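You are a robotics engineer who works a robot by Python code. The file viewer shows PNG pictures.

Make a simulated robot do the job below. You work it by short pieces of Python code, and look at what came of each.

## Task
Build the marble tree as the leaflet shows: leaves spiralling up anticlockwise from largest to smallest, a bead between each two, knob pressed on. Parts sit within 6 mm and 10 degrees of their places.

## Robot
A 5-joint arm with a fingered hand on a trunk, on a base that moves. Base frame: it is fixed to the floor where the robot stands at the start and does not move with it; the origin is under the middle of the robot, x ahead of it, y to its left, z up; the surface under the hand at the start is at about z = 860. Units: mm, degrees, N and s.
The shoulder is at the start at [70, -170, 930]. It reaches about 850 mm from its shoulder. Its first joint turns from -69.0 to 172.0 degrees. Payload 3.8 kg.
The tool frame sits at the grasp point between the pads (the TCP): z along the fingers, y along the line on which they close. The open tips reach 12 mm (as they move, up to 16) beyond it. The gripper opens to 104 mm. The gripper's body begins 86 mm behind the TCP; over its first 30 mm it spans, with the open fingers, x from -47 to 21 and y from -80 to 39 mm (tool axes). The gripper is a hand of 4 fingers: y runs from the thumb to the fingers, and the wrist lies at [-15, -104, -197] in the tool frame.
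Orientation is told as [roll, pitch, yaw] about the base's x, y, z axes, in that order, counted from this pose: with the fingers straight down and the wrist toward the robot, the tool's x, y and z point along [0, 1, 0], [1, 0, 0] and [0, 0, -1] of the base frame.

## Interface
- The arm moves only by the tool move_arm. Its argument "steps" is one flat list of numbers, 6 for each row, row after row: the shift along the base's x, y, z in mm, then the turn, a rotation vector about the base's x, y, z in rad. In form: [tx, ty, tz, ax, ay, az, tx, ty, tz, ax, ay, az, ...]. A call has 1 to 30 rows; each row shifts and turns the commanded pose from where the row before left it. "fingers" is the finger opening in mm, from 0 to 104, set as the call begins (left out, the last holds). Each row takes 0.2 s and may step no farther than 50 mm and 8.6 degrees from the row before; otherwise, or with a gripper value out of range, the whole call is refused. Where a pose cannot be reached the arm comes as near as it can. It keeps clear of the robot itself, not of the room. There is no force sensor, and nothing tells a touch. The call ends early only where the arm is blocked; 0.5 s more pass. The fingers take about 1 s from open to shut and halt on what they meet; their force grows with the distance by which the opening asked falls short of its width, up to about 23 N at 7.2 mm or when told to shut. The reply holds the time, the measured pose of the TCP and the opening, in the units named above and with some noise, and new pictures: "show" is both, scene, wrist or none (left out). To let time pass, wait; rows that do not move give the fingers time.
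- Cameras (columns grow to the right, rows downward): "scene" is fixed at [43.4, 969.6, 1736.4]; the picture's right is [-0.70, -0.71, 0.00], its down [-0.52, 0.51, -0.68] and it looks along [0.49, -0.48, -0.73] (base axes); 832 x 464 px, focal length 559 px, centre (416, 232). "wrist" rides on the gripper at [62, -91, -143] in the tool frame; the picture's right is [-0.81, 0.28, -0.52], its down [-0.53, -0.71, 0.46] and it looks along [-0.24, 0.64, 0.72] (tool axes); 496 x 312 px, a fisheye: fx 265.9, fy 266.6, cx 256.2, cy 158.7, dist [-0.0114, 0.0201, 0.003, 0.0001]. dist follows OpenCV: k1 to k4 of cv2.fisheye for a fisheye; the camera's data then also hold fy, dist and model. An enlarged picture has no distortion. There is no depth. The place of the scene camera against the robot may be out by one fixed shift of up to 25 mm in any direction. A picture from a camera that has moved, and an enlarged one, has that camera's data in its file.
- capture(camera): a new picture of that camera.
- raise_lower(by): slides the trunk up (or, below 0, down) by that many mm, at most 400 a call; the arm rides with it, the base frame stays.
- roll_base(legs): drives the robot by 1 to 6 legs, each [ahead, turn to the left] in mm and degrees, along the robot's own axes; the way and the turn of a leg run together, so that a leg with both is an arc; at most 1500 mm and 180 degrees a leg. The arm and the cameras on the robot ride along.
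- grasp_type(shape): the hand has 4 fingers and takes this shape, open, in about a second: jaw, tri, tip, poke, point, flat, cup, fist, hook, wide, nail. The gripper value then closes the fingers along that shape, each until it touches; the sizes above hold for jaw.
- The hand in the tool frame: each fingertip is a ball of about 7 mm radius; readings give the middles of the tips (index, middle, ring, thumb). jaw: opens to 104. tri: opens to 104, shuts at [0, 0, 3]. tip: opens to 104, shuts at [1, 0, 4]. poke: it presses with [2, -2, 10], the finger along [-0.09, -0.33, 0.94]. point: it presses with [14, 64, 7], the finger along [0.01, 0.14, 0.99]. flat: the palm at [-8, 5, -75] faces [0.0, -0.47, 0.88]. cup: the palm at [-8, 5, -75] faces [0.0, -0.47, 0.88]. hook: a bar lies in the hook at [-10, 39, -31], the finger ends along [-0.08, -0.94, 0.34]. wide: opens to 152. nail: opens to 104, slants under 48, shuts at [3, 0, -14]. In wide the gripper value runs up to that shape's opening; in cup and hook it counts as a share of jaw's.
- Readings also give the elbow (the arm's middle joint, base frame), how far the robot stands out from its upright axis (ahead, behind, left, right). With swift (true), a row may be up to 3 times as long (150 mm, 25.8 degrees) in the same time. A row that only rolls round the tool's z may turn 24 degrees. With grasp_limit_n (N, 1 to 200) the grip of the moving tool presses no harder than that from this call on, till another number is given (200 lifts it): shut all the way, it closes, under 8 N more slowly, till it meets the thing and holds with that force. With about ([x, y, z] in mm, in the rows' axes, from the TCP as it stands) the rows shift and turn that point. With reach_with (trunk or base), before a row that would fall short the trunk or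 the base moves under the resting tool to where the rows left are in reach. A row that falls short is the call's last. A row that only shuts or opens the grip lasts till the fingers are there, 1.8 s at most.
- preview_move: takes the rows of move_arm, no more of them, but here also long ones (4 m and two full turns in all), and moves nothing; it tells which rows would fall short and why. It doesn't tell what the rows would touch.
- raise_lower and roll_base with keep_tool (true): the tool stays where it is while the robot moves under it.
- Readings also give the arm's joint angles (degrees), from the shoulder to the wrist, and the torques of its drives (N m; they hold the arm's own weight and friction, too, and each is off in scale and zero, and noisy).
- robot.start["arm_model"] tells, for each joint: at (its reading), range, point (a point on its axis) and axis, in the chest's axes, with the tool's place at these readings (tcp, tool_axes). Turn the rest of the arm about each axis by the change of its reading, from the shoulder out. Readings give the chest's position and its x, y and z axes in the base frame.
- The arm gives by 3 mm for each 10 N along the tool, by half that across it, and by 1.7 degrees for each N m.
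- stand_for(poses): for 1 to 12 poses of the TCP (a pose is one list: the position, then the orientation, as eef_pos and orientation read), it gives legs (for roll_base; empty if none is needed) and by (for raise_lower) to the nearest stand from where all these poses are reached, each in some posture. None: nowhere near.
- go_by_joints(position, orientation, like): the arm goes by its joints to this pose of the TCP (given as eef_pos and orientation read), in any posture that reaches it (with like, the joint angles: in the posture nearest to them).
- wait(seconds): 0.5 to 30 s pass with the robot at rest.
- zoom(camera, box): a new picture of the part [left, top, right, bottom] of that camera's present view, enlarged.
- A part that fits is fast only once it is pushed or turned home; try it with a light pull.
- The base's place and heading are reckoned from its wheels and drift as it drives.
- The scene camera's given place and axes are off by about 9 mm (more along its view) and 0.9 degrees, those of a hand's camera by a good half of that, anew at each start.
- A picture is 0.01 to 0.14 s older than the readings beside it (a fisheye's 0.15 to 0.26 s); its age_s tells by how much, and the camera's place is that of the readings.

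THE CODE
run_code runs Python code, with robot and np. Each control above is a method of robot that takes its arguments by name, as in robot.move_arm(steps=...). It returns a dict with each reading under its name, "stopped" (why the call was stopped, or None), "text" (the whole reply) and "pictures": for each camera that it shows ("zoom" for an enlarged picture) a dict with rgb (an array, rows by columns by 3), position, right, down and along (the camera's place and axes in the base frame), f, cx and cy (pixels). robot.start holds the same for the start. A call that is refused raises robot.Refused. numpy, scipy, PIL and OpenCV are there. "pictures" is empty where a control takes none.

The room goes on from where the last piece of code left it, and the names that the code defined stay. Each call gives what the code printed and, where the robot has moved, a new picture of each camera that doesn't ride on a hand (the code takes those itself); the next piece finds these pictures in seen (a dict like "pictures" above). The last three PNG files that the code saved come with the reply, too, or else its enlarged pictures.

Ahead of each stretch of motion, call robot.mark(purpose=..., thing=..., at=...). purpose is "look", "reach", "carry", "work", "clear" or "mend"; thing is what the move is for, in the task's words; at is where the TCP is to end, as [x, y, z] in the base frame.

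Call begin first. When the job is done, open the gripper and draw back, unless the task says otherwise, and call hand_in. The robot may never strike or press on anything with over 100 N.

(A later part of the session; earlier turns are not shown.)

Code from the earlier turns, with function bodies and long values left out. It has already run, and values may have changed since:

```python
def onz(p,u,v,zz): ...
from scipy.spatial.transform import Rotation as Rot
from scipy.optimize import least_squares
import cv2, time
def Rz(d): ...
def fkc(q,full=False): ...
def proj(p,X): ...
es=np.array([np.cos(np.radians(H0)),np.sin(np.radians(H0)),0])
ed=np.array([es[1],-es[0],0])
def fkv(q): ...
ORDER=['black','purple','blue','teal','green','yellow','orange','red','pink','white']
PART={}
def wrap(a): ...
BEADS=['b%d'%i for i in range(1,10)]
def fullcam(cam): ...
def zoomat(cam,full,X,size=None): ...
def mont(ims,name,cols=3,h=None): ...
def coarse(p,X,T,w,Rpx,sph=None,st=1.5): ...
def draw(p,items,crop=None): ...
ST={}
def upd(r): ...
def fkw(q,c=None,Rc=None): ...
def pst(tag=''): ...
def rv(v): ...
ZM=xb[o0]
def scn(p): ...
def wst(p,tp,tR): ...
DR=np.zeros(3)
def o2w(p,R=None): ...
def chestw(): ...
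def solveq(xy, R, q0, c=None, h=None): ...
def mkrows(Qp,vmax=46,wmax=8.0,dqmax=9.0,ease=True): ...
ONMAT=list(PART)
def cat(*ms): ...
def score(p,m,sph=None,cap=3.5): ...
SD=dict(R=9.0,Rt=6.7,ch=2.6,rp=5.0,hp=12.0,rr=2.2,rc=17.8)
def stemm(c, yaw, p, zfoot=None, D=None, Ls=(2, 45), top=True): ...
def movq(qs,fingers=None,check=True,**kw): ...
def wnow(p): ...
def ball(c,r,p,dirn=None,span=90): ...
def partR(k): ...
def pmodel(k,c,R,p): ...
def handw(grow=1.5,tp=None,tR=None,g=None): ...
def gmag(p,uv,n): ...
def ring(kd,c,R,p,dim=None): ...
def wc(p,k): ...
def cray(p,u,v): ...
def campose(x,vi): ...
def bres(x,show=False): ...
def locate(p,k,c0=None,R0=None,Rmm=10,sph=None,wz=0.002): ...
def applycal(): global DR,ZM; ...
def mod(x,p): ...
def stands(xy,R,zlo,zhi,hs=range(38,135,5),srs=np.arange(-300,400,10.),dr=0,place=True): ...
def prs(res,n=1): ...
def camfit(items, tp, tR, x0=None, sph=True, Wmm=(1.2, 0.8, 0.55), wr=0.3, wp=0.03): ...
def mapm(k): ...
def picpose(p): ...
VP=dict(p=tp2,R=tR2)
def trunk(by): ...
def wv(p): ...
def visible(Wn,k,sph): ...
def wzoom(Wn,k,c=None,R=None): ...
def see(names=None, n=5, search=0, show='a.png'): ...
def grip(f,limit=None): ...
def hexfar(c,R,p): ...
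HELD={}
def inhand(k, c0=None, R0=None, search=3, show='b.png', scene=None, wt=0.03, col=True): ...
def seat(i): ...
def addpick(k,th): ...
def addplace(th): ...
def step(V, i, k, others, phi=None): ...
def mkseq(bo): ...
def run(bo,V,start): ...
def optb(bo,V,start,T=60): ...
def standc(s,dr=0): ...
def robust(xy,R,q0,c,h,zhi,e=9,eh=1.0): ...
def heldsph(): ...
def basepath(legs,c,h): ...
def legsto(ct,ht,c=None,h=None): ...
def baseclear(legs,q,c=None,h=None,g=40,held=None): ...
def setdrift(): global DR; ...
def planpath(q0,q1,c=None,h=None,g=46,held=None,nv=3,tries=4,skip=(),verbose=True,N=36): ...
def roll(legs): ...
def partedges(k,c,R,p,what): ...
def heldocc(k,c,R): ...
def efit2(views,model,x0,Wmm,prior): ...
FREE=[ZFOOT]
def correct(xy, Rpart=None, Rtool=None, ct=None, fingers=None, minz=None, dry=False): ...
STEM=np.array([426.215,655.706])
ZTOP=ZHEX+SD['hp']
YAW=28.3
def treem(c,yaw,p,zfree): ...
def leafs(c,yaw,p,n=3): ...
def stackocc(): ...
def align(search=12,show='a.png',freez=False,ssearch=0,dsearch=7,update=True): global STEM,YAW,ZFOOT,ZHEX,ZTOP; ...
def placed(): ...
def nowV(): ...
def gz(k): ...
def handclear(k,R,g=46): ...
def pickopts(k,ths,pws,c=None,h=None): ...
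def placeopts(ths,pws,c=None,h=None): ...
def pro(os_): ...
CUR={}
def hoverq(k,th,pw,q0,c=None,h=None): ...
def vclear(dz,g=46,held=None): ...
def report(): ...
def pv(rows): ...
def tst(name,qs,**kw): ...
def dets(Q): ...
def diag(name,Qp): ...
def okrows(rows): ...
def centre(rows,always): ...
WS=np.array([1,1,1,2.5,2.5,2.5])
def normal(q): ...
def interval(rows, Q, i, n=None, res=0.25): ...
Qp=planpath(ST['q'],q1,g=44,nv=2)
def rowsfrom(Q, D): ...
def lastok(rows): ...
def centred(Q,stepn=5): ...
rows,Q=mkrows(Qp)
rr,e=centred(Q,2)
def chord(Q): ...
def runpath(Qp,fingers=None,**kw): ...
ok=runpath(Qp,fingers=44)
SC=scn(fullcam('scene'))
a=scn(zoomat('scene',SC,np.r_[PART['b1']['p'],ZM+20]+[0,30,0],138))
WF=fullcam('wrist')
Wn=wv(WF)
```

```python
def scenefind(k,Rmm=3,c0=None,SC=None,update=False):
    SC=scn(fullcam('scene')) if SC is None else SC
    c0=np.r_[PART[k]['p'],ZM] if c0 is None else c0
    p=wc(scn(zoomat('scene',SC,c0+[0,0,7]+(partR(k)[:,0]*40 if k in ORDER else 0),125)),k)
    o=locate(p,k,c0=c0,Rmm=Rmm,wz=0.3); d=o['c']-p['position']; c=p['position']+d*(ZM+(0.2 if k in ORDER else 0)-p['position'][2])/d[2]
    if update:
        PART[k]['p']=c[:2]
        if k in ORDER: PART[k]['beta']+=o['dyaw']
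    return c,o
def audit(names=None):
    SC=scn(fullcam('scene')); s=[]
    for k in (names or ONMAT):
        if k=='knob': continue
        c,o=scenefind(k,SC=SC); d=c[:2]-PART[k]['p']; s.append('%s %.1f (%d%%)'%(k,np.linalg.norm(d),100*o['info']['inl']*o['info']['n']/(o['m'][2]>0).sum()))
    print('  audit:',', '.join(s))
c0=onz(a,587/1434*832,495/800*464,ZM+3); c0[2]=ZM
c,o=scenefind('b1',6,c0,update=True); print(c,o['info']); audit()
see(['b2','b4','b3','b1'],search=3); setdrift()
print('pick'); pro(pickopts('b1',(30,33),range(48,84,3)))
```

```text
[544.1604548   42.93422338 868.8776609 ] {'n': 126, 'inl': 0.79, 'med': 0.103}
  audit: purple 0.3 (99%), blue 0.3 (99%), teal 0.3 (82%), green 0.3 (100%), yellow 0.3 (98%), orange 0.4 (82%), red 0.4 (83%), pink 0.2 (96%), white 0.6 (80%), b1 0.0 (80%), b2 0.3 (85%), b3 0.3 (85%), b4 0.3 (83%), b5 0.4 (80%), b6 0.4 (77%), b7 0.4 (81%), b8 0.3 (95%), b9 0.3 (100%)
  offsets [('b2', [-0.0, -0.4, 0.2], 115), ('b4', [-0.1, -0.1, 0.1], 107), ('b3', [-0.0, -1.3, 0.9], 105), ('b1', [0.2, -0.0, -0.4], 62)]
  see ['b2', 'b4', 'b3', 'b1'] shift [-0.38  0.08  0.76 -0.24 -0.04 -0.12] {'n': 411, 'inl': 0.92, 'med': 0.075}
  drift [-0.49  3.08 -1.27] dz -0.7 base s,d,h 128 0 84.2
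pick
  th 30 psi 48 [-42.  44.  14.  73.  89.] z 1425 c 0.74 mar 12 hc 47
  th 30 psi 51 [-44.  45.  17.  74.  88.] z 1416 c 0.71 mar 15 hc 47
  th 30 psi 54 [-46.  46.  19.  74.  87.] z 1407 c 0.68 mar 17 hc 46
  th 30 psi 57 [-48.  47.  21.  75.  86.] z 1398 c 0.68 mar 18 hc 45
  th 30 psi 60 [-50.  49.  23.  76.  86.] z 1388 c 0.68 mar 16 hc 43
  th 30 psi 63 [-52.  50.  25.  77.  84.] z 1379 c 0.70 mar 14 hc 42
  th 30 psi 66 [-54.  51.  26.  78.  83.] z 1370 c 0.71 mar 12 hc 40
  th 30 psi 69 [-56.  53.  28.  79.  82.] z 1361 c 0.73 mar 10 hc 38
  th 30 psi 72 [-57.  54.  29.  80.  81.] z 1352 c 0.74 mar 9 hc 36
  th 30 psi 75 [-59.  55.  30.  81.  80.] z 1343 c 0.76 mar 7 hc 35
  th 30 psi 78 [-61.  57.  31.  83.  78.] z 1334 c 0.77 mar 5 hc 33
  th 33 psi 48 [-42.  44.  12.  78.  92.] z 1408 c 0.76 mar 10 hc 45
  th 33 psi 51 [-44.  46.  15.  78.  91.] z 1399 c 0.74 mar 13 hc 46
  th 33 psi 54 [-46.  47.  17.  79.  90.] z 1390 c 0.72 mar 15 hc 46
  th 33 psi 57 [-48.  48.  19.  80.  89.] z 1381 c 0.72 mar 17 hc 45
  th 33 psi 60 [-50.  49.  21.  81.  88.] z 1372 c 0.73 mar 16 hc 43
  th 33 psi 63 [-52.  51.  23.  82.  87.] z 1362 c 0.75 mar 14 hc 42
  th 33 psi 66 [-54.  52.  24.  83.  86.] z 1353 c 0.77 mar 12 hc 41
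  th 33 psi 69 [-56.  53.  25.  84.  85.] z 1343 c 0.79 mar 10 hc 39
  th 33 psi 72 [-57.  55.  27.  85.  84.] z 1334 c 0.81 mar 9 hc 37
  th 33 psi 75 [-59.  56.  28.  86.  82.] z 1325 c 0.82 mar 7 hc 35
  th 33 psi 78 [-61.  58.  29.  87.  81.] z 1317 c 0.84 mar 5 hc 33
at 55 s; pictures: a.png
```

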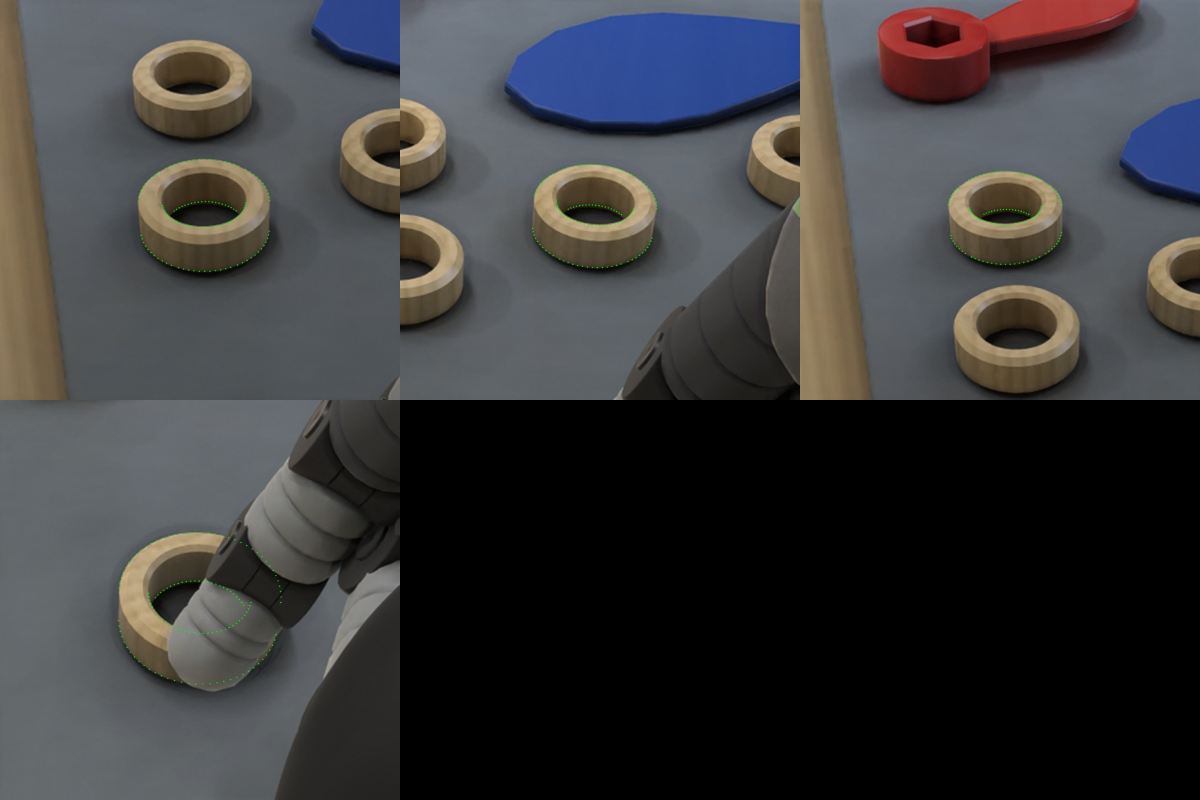

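```python
robot.mark(purpose="reach",thing="bead",at=[544,43,879])
q1,zc=hoverq('b1',30,74,[-58,55,30,81,80]); print(q1,ST['c'][2]-zc)
ok=runpath(planpath(ST['q'],q1,g=44,nv=1),fingers=44); pst()
if ok:
    audit(['b1']); see(['b1','b2','b4','b3'],search=4); report()
```

```text
[-58.38633483  54.87477874  29.59588273  80.95439242  80.22877307] 24.939038842917398
  path 4 rows, 67 mm (straight 63), worst penalty 0.0 {'table': (25, 1.0), 'wall': (224, 1.0), 'parts': (19, 1.0), 'stem': (525, 1.0), 'tree': (490, 1.0)}
  moved 4 rows, chord 0.2 offsets [] q err [-0.   0.1  0.3 -0.4  0.4]
 t 56.1 tcp [545.8  53.  904. ] psi 75.1 th 30.1 lev -0.2 q [-58.4  55.   29.9  80.6  80.6] chest [ -19.9  123.6 1370.6] h 85.42 g 44.4 | fk err [ 0.1 -0.5  0.9] [-0. -0.  0.] stopped None
  audit: b1 0.0 (79%)
  offsets [('b1', [-0.4, -1.7, 0.5], 62), ('b2', [-0.7, -1.8, 0.6], 130), ('b4', [-0.8, -2.4, 1.4], 44), ('b3', [-0.7, -2.4, 1.1], 115)]
  see ['b1', 'b2', 'b4', 'b3'] shift [ 0.47  1.95 -1.    0.06  0.11 -0.16] {'n': 362, 'inl': 0.98, 'med': 0.065}
  pinch - part [ 1.24  1.56 23.21] along closing line 1.9 across -0.8 level 0.2
at 56 s; pictures: scene, a.png
```

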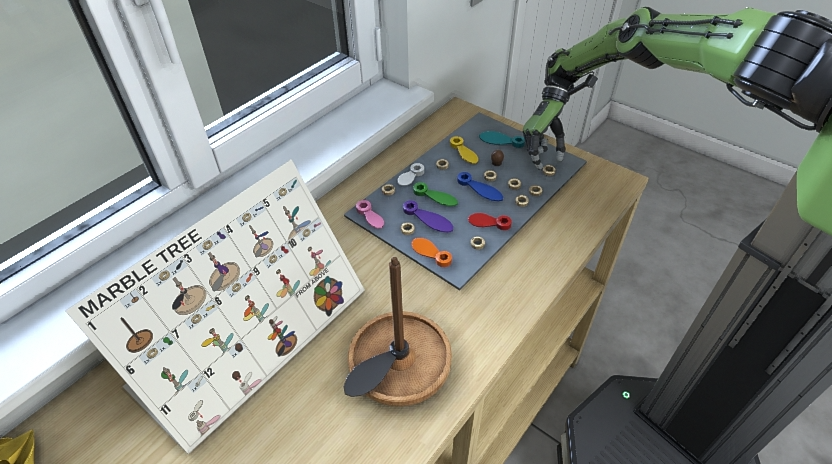

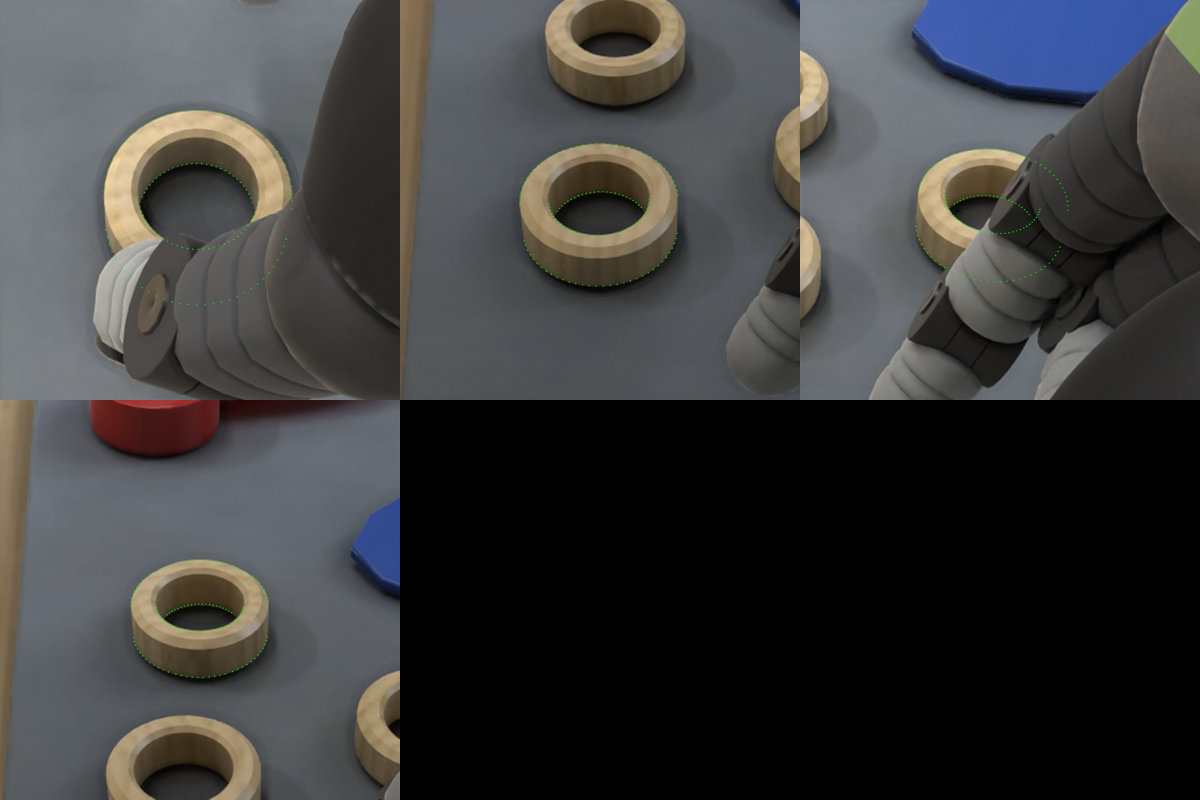

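```python
def descend_grip(limit,names=None):
    k=CUR['k']; e,al,ac=report(); trunk(-e[2]-0.2); see(names,search=2,show=None); e,al,ac=report()
    if e[2]>2.0: trunk(-e[2]); see(names,search=0,show=None); e,al,ac=report()
    if abs(ac)>3.5 or abs(al)>6: print('  NOT GRIPPED'); return False
    grip(0,limit); print('  width',ST['g'],ST['tips'][[0,3]].tolist())
    c0=np.r_[PART[k]['p'],ZM]+VP['R'][:,1]*(al-0.3)
    HELD.clear(); inhand(k,VP['R'].T@(c0-VP['p']),VP['R'].T@partR(k),search=3,wt=0.1)
    return ST['g']>20
ok=descend_grip(14,['b1','b2','b3','b4']); pst()
```

```text
pinch - part [ 1.24  1.56 23.21] along closing line 1.9 across -0.8 level 0.2
  offsets [('b1', [-0.3, 0.7, -2.1], 96), ('b2', [-0.0, 0.2, -1.6], 125), ('b3', [0.2, -0.2, -1.2], 105), ('b4', [0.1, -0.5, -1.0], 71)]
  see ['b1', 'b2', 'b3', 'b4'] shift [ 0.26 -0.19  1.38  0.08  0.14  0.17] {'n': 429, 'inl': 0.86, 'med': 0.081}
  pinch - part [1.49 1.37 1.19] along closing line 1.7 across -1.1 level 0.2
  width 32.7 [[-0.2, 22.8, 3.4], [1.2, -25.8, 4.1]]
  in hand b1 middle [-0.76 -2.09  7.21] axis [ 0.507  0.009 -0.862] change [ 0.04  0.27 -0.49 -0.28  0.06  0.  ] world c [544.2  43.1 868.4] tilt [0.1 0.3] yaw -0.0 {'n': 92, 'inl': 1.0, 'med': 0.023}
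 t 58.5 tcp [547.7  53.2 881.5] psi 75.2 th 30.2 lev -0.2 q [-58.5  55.2  29.7  81.   80.8] chest [ -19.2  122.8 1346.5] h 85.42 g 32.7 | fk err [ 0.1  0.6 -0. ] [ 0.  -0.1 -0. ] stopped None
at 58 s; pictures: scene, b.png
```

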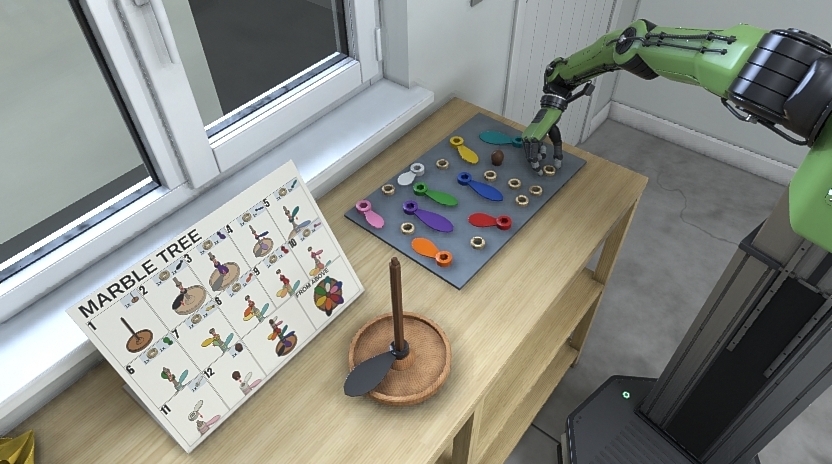

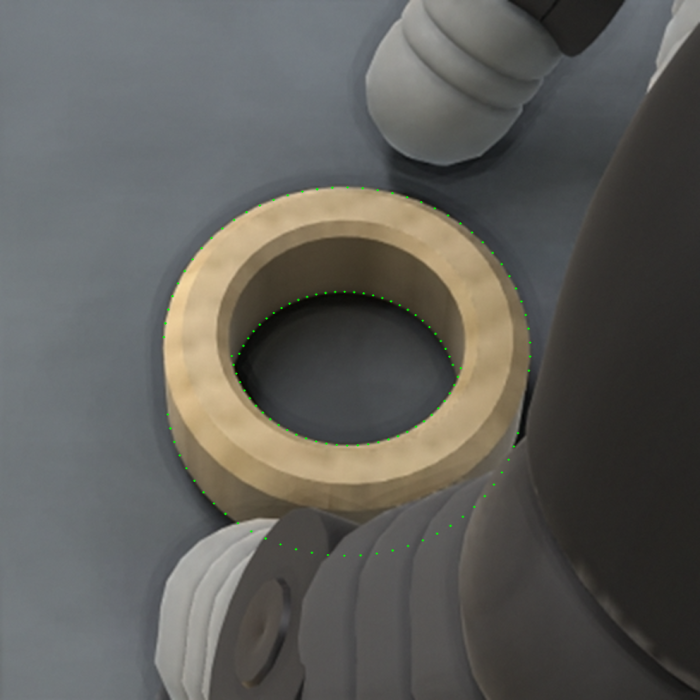

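```python
print(ST['r']['text'])
c=np.r_[PART['b1']['p'],ZM]; Wn=wv(fullcam('wrist')); b=wv(zoomat('wrist',Wn,c+[0,0,7],100))
SC=scn(fullcam('scene')); a=scn(zoomat('scene',SC,c+[0,0,12],70))
tipsw=[VP['p']+VP['R']@ST['tips'][i] for i in (0,3)]; print(np.array(tipsw)-c)
mont([draw(a,[ball(t,7,a) for t in tipsw])],'a.png',h=800); mont([draw(b,[ball(t,7,b) for t in tipsw])],'b.png',h=800)
```

```text
time_s: 58.5
eef_pos: [547.7, 53.2, 881.5]
orientation: [30.2, 0.2, 75.2]
grip_width: 32.7
shape: tip
fingertips: [[-0.2, 22.8, 3.4], [-9.4, -4.2, -47.1], [-25.6, -6.8, -55.5], [1.2, -25.8, 4.1]]
joint angles: [-58.5, 55.2, 0.0, 29.7, 0.0, 81.0, 80.8]
joint torques: [-6.8, 4.75, -1.11, -2.17, -0.06, 0.18, -0.08]
elbow: [423.9, 7.0, 1221.8]
joints allow a turn about the tool's z of: [0.0, 0.0]
trunk travel left (down, up): [-800.0, 140.0]
robot x, y, heading: [-18.4, 125.9, 85.5]
stands out: [272.0, 272.0, 309.0, 722.0]
chest position: [-19.2, 122.8, 1346.5]
chest axes: [[0.0799, 0.9968, 0.0], [-0.9968, 0.0799, -0.0004], [-0.0004, 0.0, 1.0]]
[[  8.2318163   23.67646163   8.18516935]
 [ -6.53072309 -22.65324207   8.08629579]]
at 58 s; pictures: a.png, b.png
```

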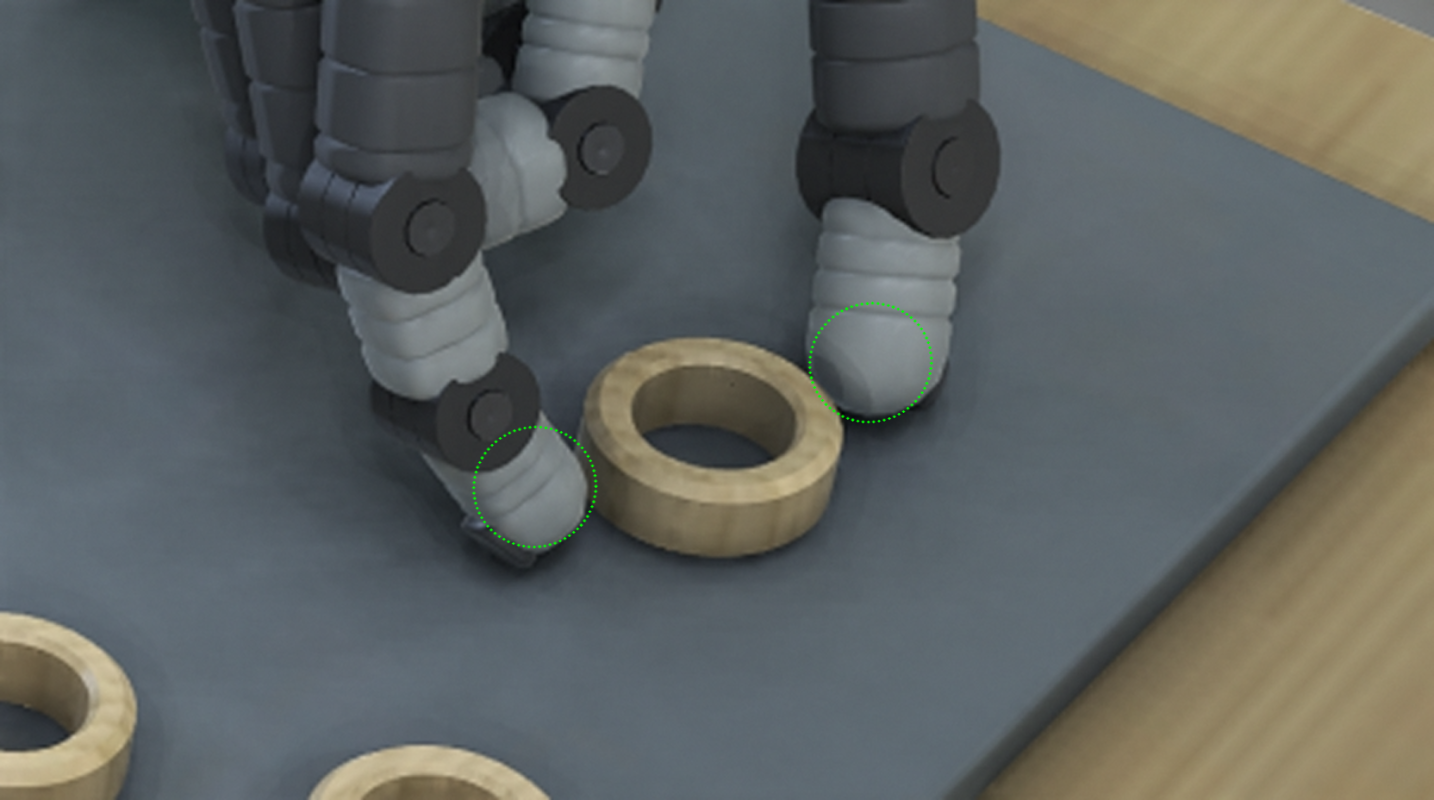

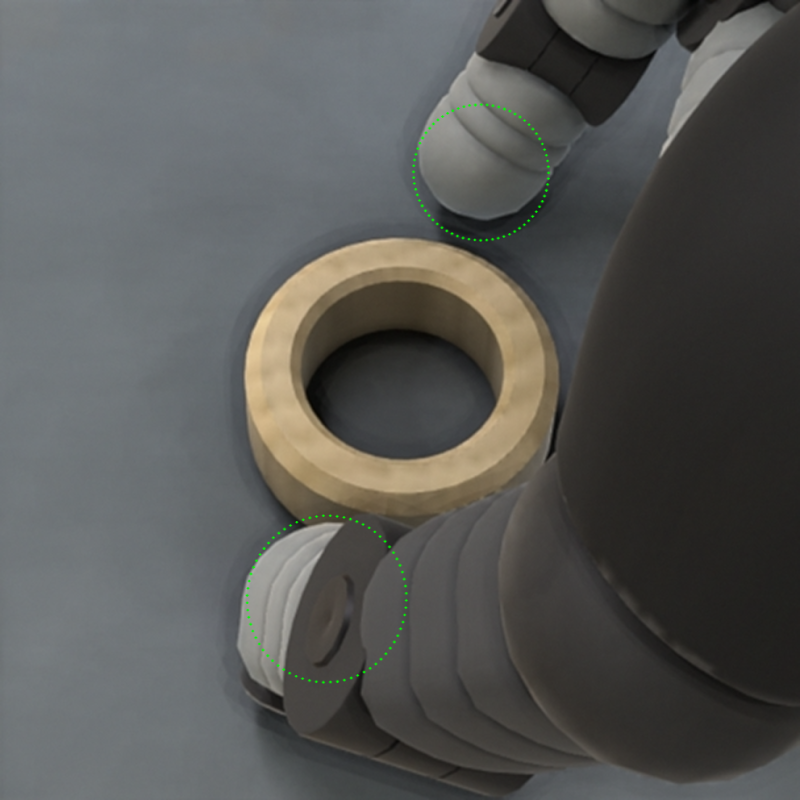

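```python
robot.mark(purpose="mend",thing="bead",at=[545,43,881])
trunk(1.5); pst(); print(ST['tips'][[0,3]],ST['tau'])
see(['b2','b3','b4'],search=2,show=None); report()
inhand('b1',VP['R'].T@(c-VP['p']),VP['R'].T,search=3,wt=0.1)
```

```text
t 59.3 tcp [546.8  51.8 881.9] psi 75.1 th 30.1 lev -0.2 q [-58.4  55.   30.1  80.4  80.5] chest [ -19.5  122.1 1349.6] h 85.42 g 22.3 | fk err [ 0.8 -0.9  0.3] [-0.1  0.1 -0.1] stopped None
[[  0.3  18.9   4.2]
 [  1.5 -19.8   3.2]] [-7.9   5.01 -1.92  0.52  0.06]
  offsets [('b2', [0.4, -0.8, 1.1], 128), ('b3', [0.2, -1.1, 1.5], 105), ('b4', [0.3, -0.8, 1.1], 67)]
  see ['b2', 'b3', 'b4'] shift [-0.64  0.74 -0.85 -0.14 -0.24 -0.18] {'n': 325, 'inl': 0.9, 'med': 0.065}
  pinch - part [0.85 2.11 1.83] along closing line 2.3 across -0.2 level 0.2
  in hand b1 middle [-1.3  -0.05  7.63] axis [ 0.508  0.01  -0.861] change [-0.12  0.5  -0.48 -0.47 -0.28  0.  ] world c [544.4  45.7 868.4] tilt [-0.3  0.5] yaw 0.0 {'n': 80, 'inl': 0.95, 'med': 0.029}
at 59 s; pictures: scene, b.png
```

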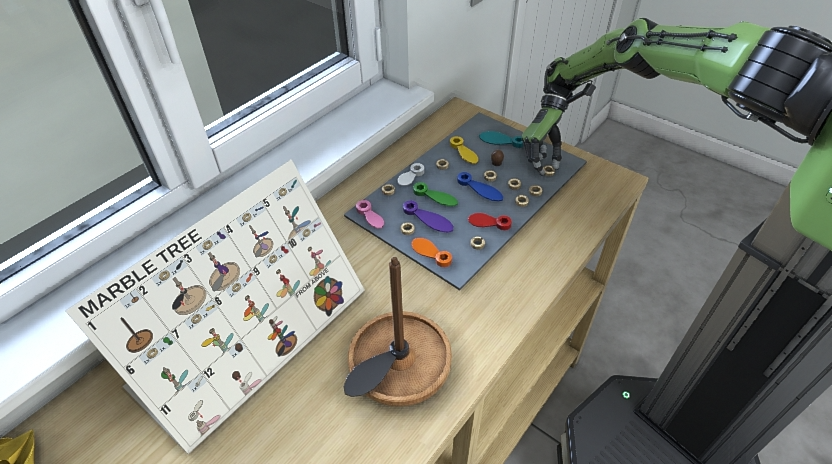

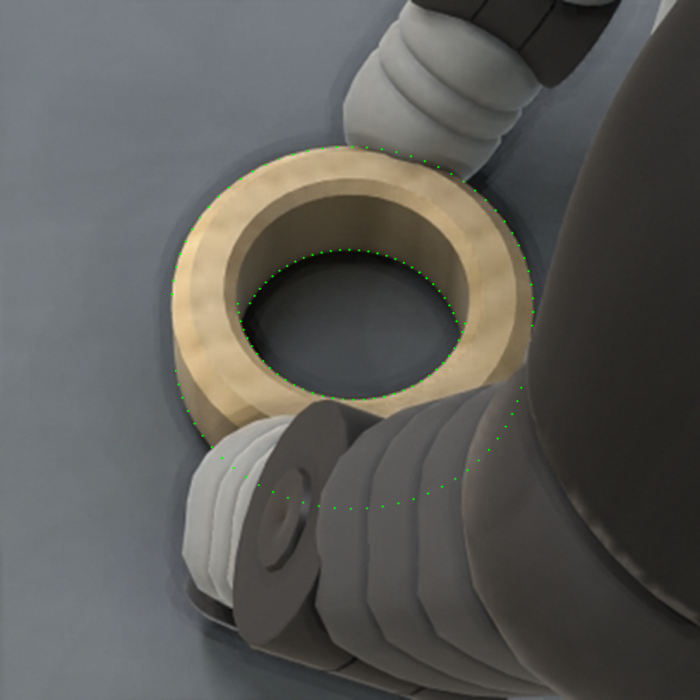

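```python
def gz(k): return ZM+(9.8 if k in ORDER else 9.5 if k in BEADS else 24)
def placeq(pw,q0,c=None,h=None):
    # posture that holds the part level over the stem; pw is the hand's heading (beads) 
    k=HELD['k']
    if k in ORDER: Rt=Rz(YAW+60*(1+ORDER.index(k)))@HELD['R'].T
    else:
        a=HELD['R'][:,2]; y=np.array([0,1.,0])-a*a[1]; y/=np.linalg.norm(y); Bt=np.c_[y,np.cross(a,y),a]; Rt=Rz(pw)@Bt.T
    t=np.r_[STEM,ZTOP]-Rt@HELD['c']; q,dz=solveq(t,Rt,q0,c,h)
    return q,(None if q is None else t[2]-dz),Rt
robot.mark(purpose="carry",thing="bead",at=[426,656,924]); ONMAT.remove('b1')
q2,zc,Rt=placeq(63,[-39,123,96,5,159]); print(q2,zc)
trunk(max(zc+16-ST['c'][2],35)); pst(); inhand('b1',search=3,wt=0.1); audit(['b2','b4'])
q2,zc,Rt=placeq(63,q2); print(q2,zc,ST['c'][2]-zc)
```

```text
[-37.72958175 122.69853333  95.51820221   5.40177188 158.56966535] 1368.436476857572
 t 60.4 tcp [547.6  52.7 915.2] psi 75.1 th 30.2 lev -0.1 q [-58.4  55.   29.9  80.6  80.6] chest [ -17.7  123.5 1383.3] h 85.42 g 23.6 | fk err [-0.1 -0.7 -0.4] [0.1 0.  0. ] stopped None
  in hand b1 middle [-1.64  0.14  7.44] axis [ 0.509  0.005 -0.861] change [ 0.07 -0.04 -0.01  0.26 -0.12  0.  ] world c [544.9  45.8 903.4] tilt [-0.4  0.2] yaw -0.0 {'n': 76, 'inl': 0.95, 'med': 0.031}
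  audit: b2 0.3 (86%), b4 0.3 (86%)
[-37.89889171 122.68815293  95.93404918   5.10033929 158.67121143] 1370.8786470485704 12.421352951429526
at 60 s; pictures: scene, b.png
```

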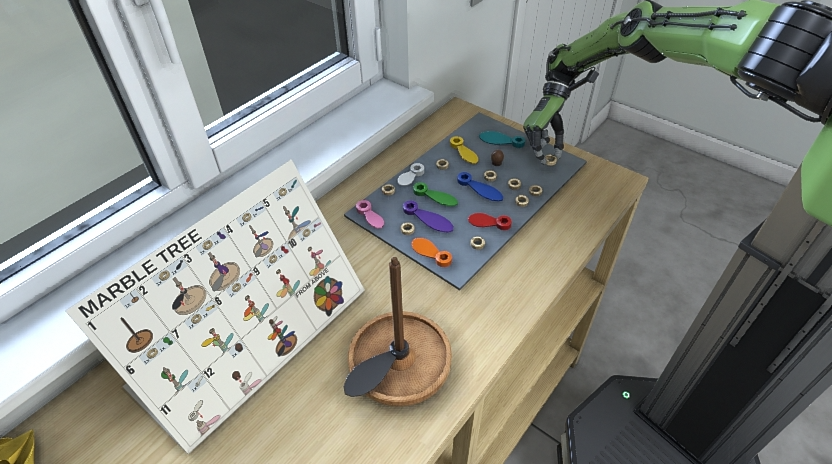

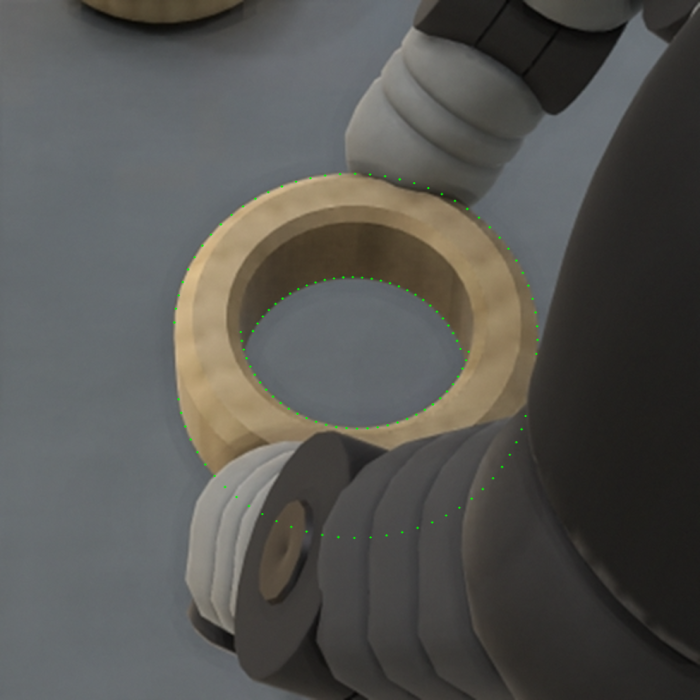

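```python
q2,zc,Rt=placeq(65.5,q2); print(q2,ST['c'][2]-zc)
Qp=planpath(ST['q'],q2,g=30,held=heldsph()); ok=runpath(Qp); pst()
if ok: cc,RR=align(search=8); setdrift()
```

```text
[-36.99879949 122.73651895  94.45301472   8.73747683 157.16586195] 21.532669262350055
  path 19 rows, 696 mm (straight 676), worst penalty 0.2 {'table': (24, 0.0), 'wall': (162, 0.61), 'parts': (36, 0.07), 'stem': (11, 1.0), 'tree': (202, 0.56)}
  moved 19 rows, chord 0.3 offsets [[0.0, -0.9, -0.9, 0.3, -0.9, 0.3]] q err [-0.  -0.   0.   0.3 -0.2]
 t 64.6 tcp [ 412.9  661.4 1181.9] psi 67.1 th 30.6 lev 0.3 q [-37.  122.7  94.5   9.  157. ] chest [ -19.1  123.8 1384.9] h 85.42 g 23.5 | fk err [ 1.1  1.3 -1.4] [ 0.2 -0.1  0. ] stopped None
  depth search -1.2 score 218 next 164
  align: hand shift [-1.7  1.2 -1.4] [ 0.3   0.24 -0.34] in-hand change [ 0.4 -0.8 -1.3] [1.2 0.2 0. ] stem change [ 0.1  -0.17  0.    0.05] ['shub:119/119', 'sstem:111/127', 'whub:70/75', 'wstem:86/93']
  part - stem xy [-3.83  0.6 ] underside over peg top 21.7 tilt [ 0.2 -1.2]  sd [ 0.24  0.22  0.37  0.5   0.46 15.  ] [0.17 0.15 0.1  0.72]
  drift [-6.05  6.82 -1.6 ] dz -1.4 base s,d,h 133 -3 83.8
at 65 s; pictures: scene, a.png
```

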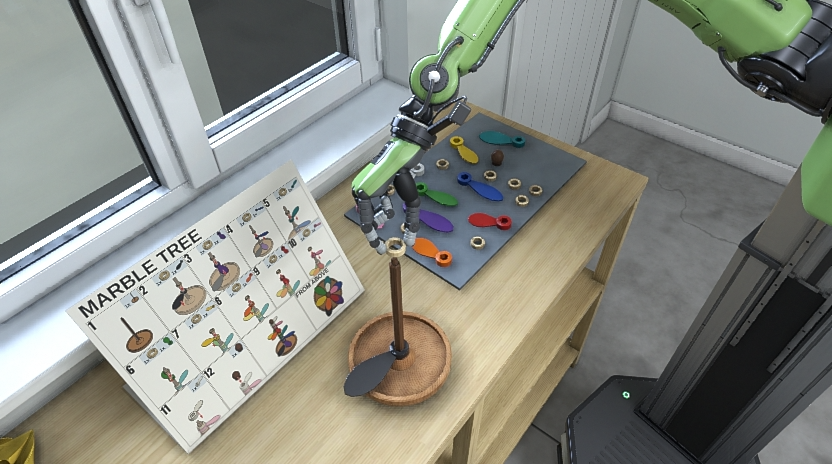

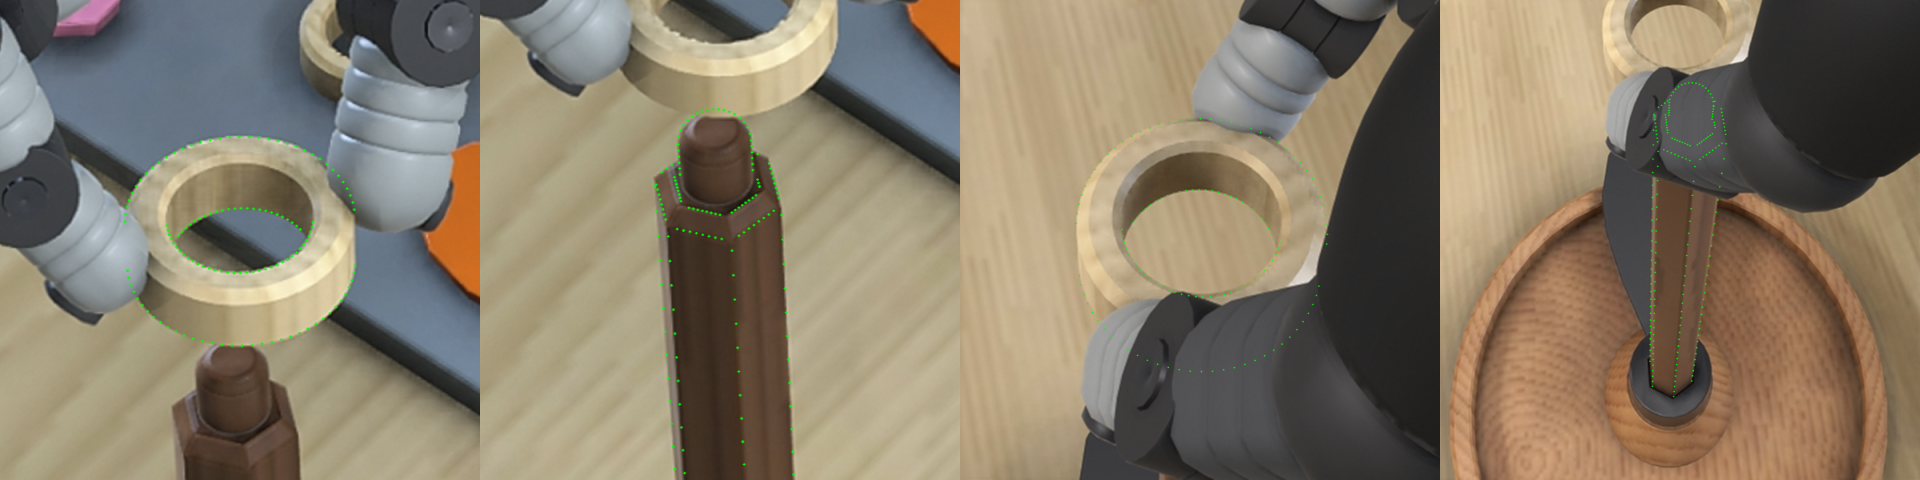

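```python
DOBS=[]; DPRI=dict(x=np.array([0,3.,-1.25]),s=np.array([3,3,.4]))
def setdrift():
    global DR
    A=VP['R']@ST['R'].T; a=np.degrees(np.arctan2(A[1,0]-A[0,1],A[0,0]+A[1,1])); pf,_=fkw(ST['q']); DOBS.append(((ST['p']+pf)/2,VP['p'].copy(),a))
    c=ST['c']; cp=Rz(DPRI['x'][2])@c+np.r_[DPRI['x'][:2],0]
    def res(x):
        r=[((Rz(x[2])@c)[:2]+x[:2]-cp[:2])/DPRI['s'][:2],[(x[2]-DPRI['x'][2])/DPRI['s'][2]]]
        for po,pv_,a in DOBS[-6:]: r+=[((Rz(x[2])@po)[:2]+x[:2]-pv_[:2])/1.3,[(x[2]-a)/.35]]
        return np.concatenate(r)
    DR=least_squares(res,DR).x; print('  drift',DR.round(2),'base s,d,h',round(chestw()[0]@es),round(chestw()[0]@ed),round(chestw()[1],1),'residual',(VP['p']-o2w(DOBS[-1][0])).round(1))
_roll=roll
def roll(legs):
    r=_roll(legs); DOBS.clear(); L=sum(abs(a) for a,b in legs); T=sum(abs(b) for a,b in legs)
    DPRI.update(x=DR.copy(),s=np.array([2+L*.015,2+L*.015,.3+T*.01])); return r
setdrift()
def levelR(frac=1.0):
    k=HELD['k']; RR=VP['R']@HELD['R']
    if k in ORDER: Rt=Rz(YAW+60*(1+ORDER.index(k)))
    else: a=RR[:,2]; v=np.cross(a,[0,0,1]); Rt=Rot.from_rotvec(v).as_matrix()@RR
    return Rot.from_rotvec(frac*Rot.from_matrix(Rt@RR.T).as_rotvec()).as_matrix()@RR
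ok=correct(STEM,levelR(0.7),minz=-12); cc,RR=align(search=3)
```

```text
drift [-1.81  4.05 -1.26] base s,d,h 130 0 84.2 residual [-0.3  0.2 -1.4]
  correct by [ 3.82 -0.43] [-0.9 -0.1 -0. ] dz -3.5 q [-37.9 123.1  93.4  10.  157.3] margin 14.7
  moved 1 rows, chord 0.0 offsets [] q err [ 0.3 -0.2  0.5 -0.8 -0.5]
  depth search -1.2 score 216 next 127
  align: hand shift [-2.   2.2  1.3] [ 0.1  -0.4  -0.28] in-hand change [ 0.3 -0.5 -0.8] [ 0.5 -0.   0. ] stem change [ 0.03 -0.02  0.   -0.01] ['shub:120/122', 'sstem:113/125', 'whub:69/75', 'wstem:93/96']
  part - stem xy [-1.94  1.62] underside over peg top 20.3 tilt [ 0.1 -0.8]  sd [ 0.24  0.21  0.35  0.5   0.46 15.  ] [0.17 0.15 0.1  0.72]
at 65 s; pictures: scene, a.png
```

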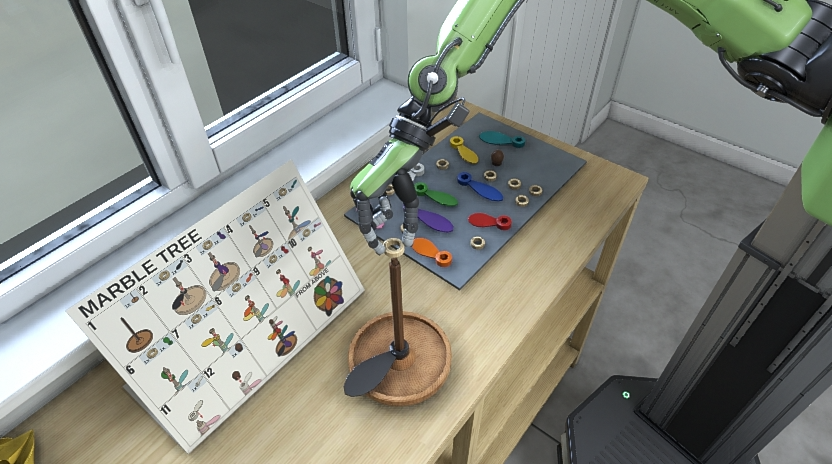

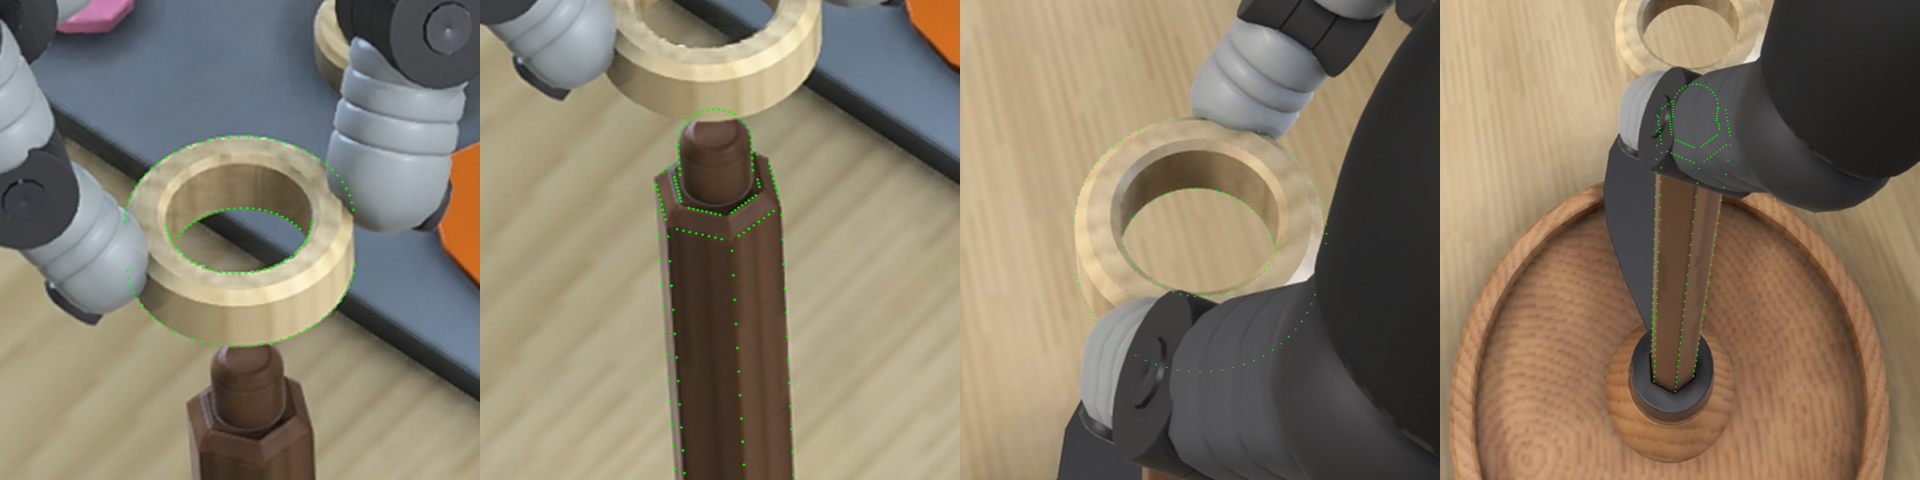

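```python
pq=fkc(ST['q'])[0]; pc=fkc(np.array([-37.9,123.1,93.4,10.,157.3]))[0]; print('lag',(Rz(chestw()[1])@(pc-pq)).round(1))
trunk(-19); pst(); cc,RR=align(search=3)
```

```text
lag [ 0.5 -0.5 -0.8]
 t 66.1 tcp [ 415.1  659.2 1159.4] psi 67.0 th 30.2 lev -0.4 q [-37.7 123.   93.6   9.6 157.2] chest [ -19.3  122.9 1365.1] h 85.42 g 23.5 | fk err [-0.4 -0.2 -1.4] [-0.1  0.   0.1] stopped None
  depth search 0.8 score 224 next 111
  align: hand shift [ 1.2 -2.4 -1.2] [ 0.29  0.06 -0.66] in-hand change [-0.4  0.8  1.2] [-0.5 -0.3 -0. ] stem change [ 0.6  -1.2  -0.   -6.95] ['shub:117/118', 'sstem:39/41', 'whub:71/75', 'wstem:59/82']
  part - stem xy [-1.23  1.31] underside over peg top -1.2 tilt [-0.2 -0.4]  sd [ 1.49  1.29  2.27  0.58  0.57 15.  ] [1.52 1.32 0.1  0.87]
at 66 s; pictures: scene, a.png
```

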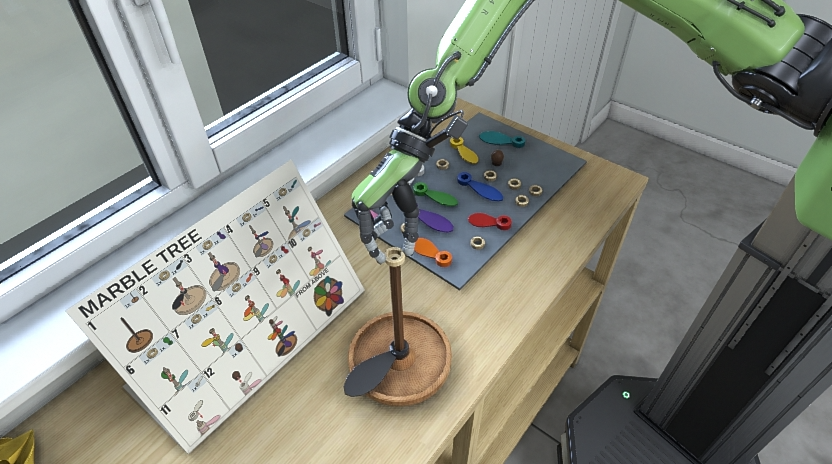

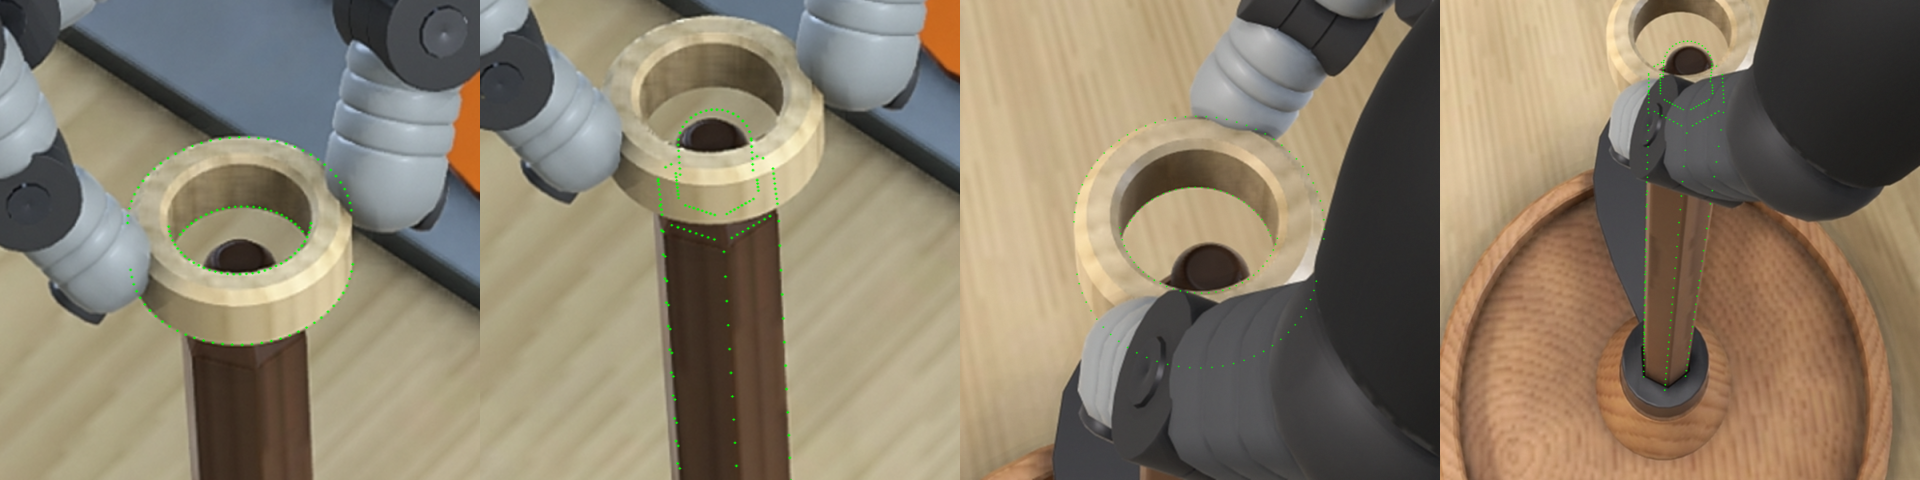

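```python
STEM=np.array([426.25,655.68]); YAW=28.4; ZHEX=1137.4; ZFOOT=ZHEX-237.6; ZTOP=ZHEX+SD['hp']; FREE[0]=ZFOOT+14.3
def stemcheck(search=2,update=True,show=None):
    # the stem's place from the scene camera, while the hand is away from it
    global STEM,YAW
    SC=scn(fullcam('scene')); sc_=np.r_[STEM,ZHEX]; v=wc(scn(zoomat('scene',SC,sc_-[0,0,20],125)),None); v['tag']='s'; zf=max(ZHEX-FREE[0]-5,3)
    sph=handw(3,VP['p'],VP['R']); mod=lambda x,p: stemm(sc_+[x[0],x[1],0],YAW+x[2],p,Ls=(2,min(zf,90)))
    X,T,w=mod(np.zeros(3),v); s=v['f']/((sc_-v['position'])@v['along']); d=coarse(v,X,T,w,search*s,sph,st=1.); x0=np.r_[(onz(v,*(proj(v,sc_)[0]+d),ZHEX)-sc_)[:2],0]
    x,info,sd=efit2([(v,sph)],mod,x0,(1,.7,.5),lambda x:x*[.02,.02,.05]); print('  stem moved by',x.round(2),info)
    if show: mont([draw(v,[mod(x,v)],150)],show)
    if update and (np.hypot(*x[:2])>0.35 or abs(x[2])>1.5): STEM=STEM+x[:2]; YAW+=x[2]*(abs(x[2])>1.5); print('  stem updated')
    return x
def align(search=8,show='a.png',dsearch=7,update=True):
    k=HELD['k']; lf=k in ORDER; tp,tR=VP['p'].copy(),VP['R'].copy(); SC=scn(fullcam('scene')); WF=fullcam('wrist')
    c=tp+tR@HELD['c']; R=tR@HELD['R']; sc_=np.r_[STEM,ZHEX]; tRr=Rz(DR[2])@ST['R']; e0=np.degrees(Rot.from_matrix(tR@tRr.T).as_rotvec())
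    def V(p,tag,col=None): 
        if p is None: return None
        v=wc(scn(p) if tag[0]=='s' else wst(p,tp,tR),col); v['tag']=tag; return v
    a=V(zoomat('scene',SC,c+[0,0,5 if k!='knob' else 15],125),'shub',k if lf else None)
    if search:
        X,T,w=cat(*[partedges(k,c,R,a,wh) for wh in (['hub','blade'] if lf else ['hub'])]); s=a['f']/((c-a['position'])@a['along'])
        d=coarse(a,X,T,w,search*s,None,st=1.5); sh=onz(a,*(proj(a,c)[0]+d),c[2])-c; tp=tp+sh; c=c+sh
    Wn=wst(WF,tp,tR); zfree=max(ZHEX-FREE[0]-5,3); below=max(ZHEX-c[2],0)
    vs=[a,V(zoomat('wrist',Wn,c+R@[0,0,7 if k!='knob' else 20],76),'whub',k if lf else None),V(zoomat('wrist',Wn,sc_-[0,0,min(zfree/2,70)+below],110),'wstem'),V(zoomat('scene',SC,sc_-[0,0,15],125),'sstem')]
    if lf: vs+=[V(zoomat('scene',SC,c+R@[PART[k]['L']*.55,0,7],160),'sblade',k),V(zoomat('wrist',Wn,c+R@[PART[k]['L']*.5,0,7],190),'wblade',k)]
    vs=[v for v in vs if v is not None]; hs=handw(-1,tp,tR); ho=np.vstack([hs,heldocc(k,c,R)])
    so=np.array([[*STEM,zz,9.5] for zz in np.arange(ZHEX-below,ZTOP-3,7)]) if below>0 else np.zeros((0,4))
    mid=np.array([0,0,7.])
    def pose(x): A=rv([x[9],x[10],x[11]*lf]); return c+R@mid+x[6:9]-A@R@mid,A@R
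    def mod(x,p):
        tag=p['tag']; q=p
        if tag[0]=='w': A=rv(x[3:6]); t=tp+x[:3]; q={'position':A@(p['position']-tp)+t}
        if tag=='sstem': m=stemm(sc_,YAW,q,Ls=(2,min(zfree,70)))
        elif tag=='wstem': m=treem(sc_,YAW,q,zfree)
        else: m=partedges(k,*pose(x),q,tag[1:])
        return ((m[0]-t)@A+tp,m[1]@A,m[2]) if tag[0]=='w' else m
    x0=np.zeros(12); VV={v['tag']:v for v in vs}; ds=''
    if dsearch:
        dr=c-a['position']; dr/=np.linalg.norm(dr); ts=np.arange(-dsearch,dsearch+.01,.25); sc=[]
        for t_ in ts:
            x=x0.copy(); x[:3]=x[6:9]=dr*t_; sc.append(score(VV['wstem'],mod(x,VV['wstem']),ho,cap=5))
        sc=np.array(sc); t_=ts[sc.argmax()]; x0[:3]=x0[6:9]=dr*t_; ds='depth %.1f (%.0f/%.0f)'%(t_,sc.max(),sc[np.abs(ts-t_)>1.5].max())
    pri=lambda x:np.r_[x[:2]*.02,(x[2]-x0[2])*.03,(x[3:6]+e0)*[1.3,1.3,.8],(x[6:9]-x[:3])*.25,x[9:11]*.04,x[11]*.02+x[11]*(not lf)]
    x,info,sd=efit2([(v,ho if v['tag'][1:]=='stem' else np.vstack([hs,so])) for v in vs],mod,x0,(2,1.4,1,.7,.5),pri)
    shift=tp+x[:3]-VP['p']; cc,RR=pose(x); old=HELD['c'].copy(); tp2,tR2=tp+x[:3],rv(x[3:6])@tR; yaw=np.degrees(np.arctan2(RR[1,0],RR[0,0]))
    if show: mont([cv2.resize(draw(v,[mod(x,v)],None if v['tag'][0]=='w' or 'blade' in v['tag'] else 150),(420,420) if v['tag']!='sblade' else (420,234),interpolation=cv2.INTER_AREA) for v in vs[:6]],show,3 if lf else 4)
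    print('  align:',ds,'hand shift',shift.round(1),(x[3:6]+e0).round(2),'in-hand change',(tR2.T@(cc-tp2)-old).round(1),x[9:12].round(1),info)
    print('  part - stem xy',(cc[:2]-STEM).round(2),'underside over peg top %.1f'%(cc[2]-ZTOP),'tilt',np.degrees(np.arcsin(RR[:2,2])).round(1),('yaw off %.1f'%wrap(yaw-YAW-60*(1+ORDER.index(k))) if lf else ''),'sd',sd[6:11].round(2))
    if update: VP.update(p=tp2,R=tR2); HELD.update(c=tR2.T@(cc-tp2),R=tR2.T@RR)
    CUR['info']=info
    return cc,RR
VP['R']=Rz(DR[2])@ST['R']
cc,RR=align(search=3); cc,RR=align(search=0,dsearch=3)
```

```text
align: depth -2.2 (211/129) hand shift [-1.2  1.5  1.6] [ 0.18 -0.07 -0.14] in-hand change [ 0.1 -0.2 -0.3] [0.9 0.1 0. ] ['shub:121/124', 'whub:70/76', 'wstem:69/85', 'sstem:55/56']
  part - stem xy [-1.75  1.05] underside over peg top 0.7 tilt [-0.  -0.7]  sd [0.2  0.19 0.31 0.52 0.47]
  align: depth -0.5 (217/138) hand shift [ 0.   0.2 -0.3] [ 0.19 -0.07 -0.14] in-hand change [ 0.1 -0.2 -0.3] [0.  0.1 0. ] ['shub:122/124', 'whub:73/78', 'wstem:78/86', 'sstem:59/60']
  part - stem xy [-1.77  1.08] underside over peg top 0.8 tilt [ 0.1 -0.7]  sd [0.19 0.18 0.3  0.51 0.47]
at 66 s; pictures: a.png
```

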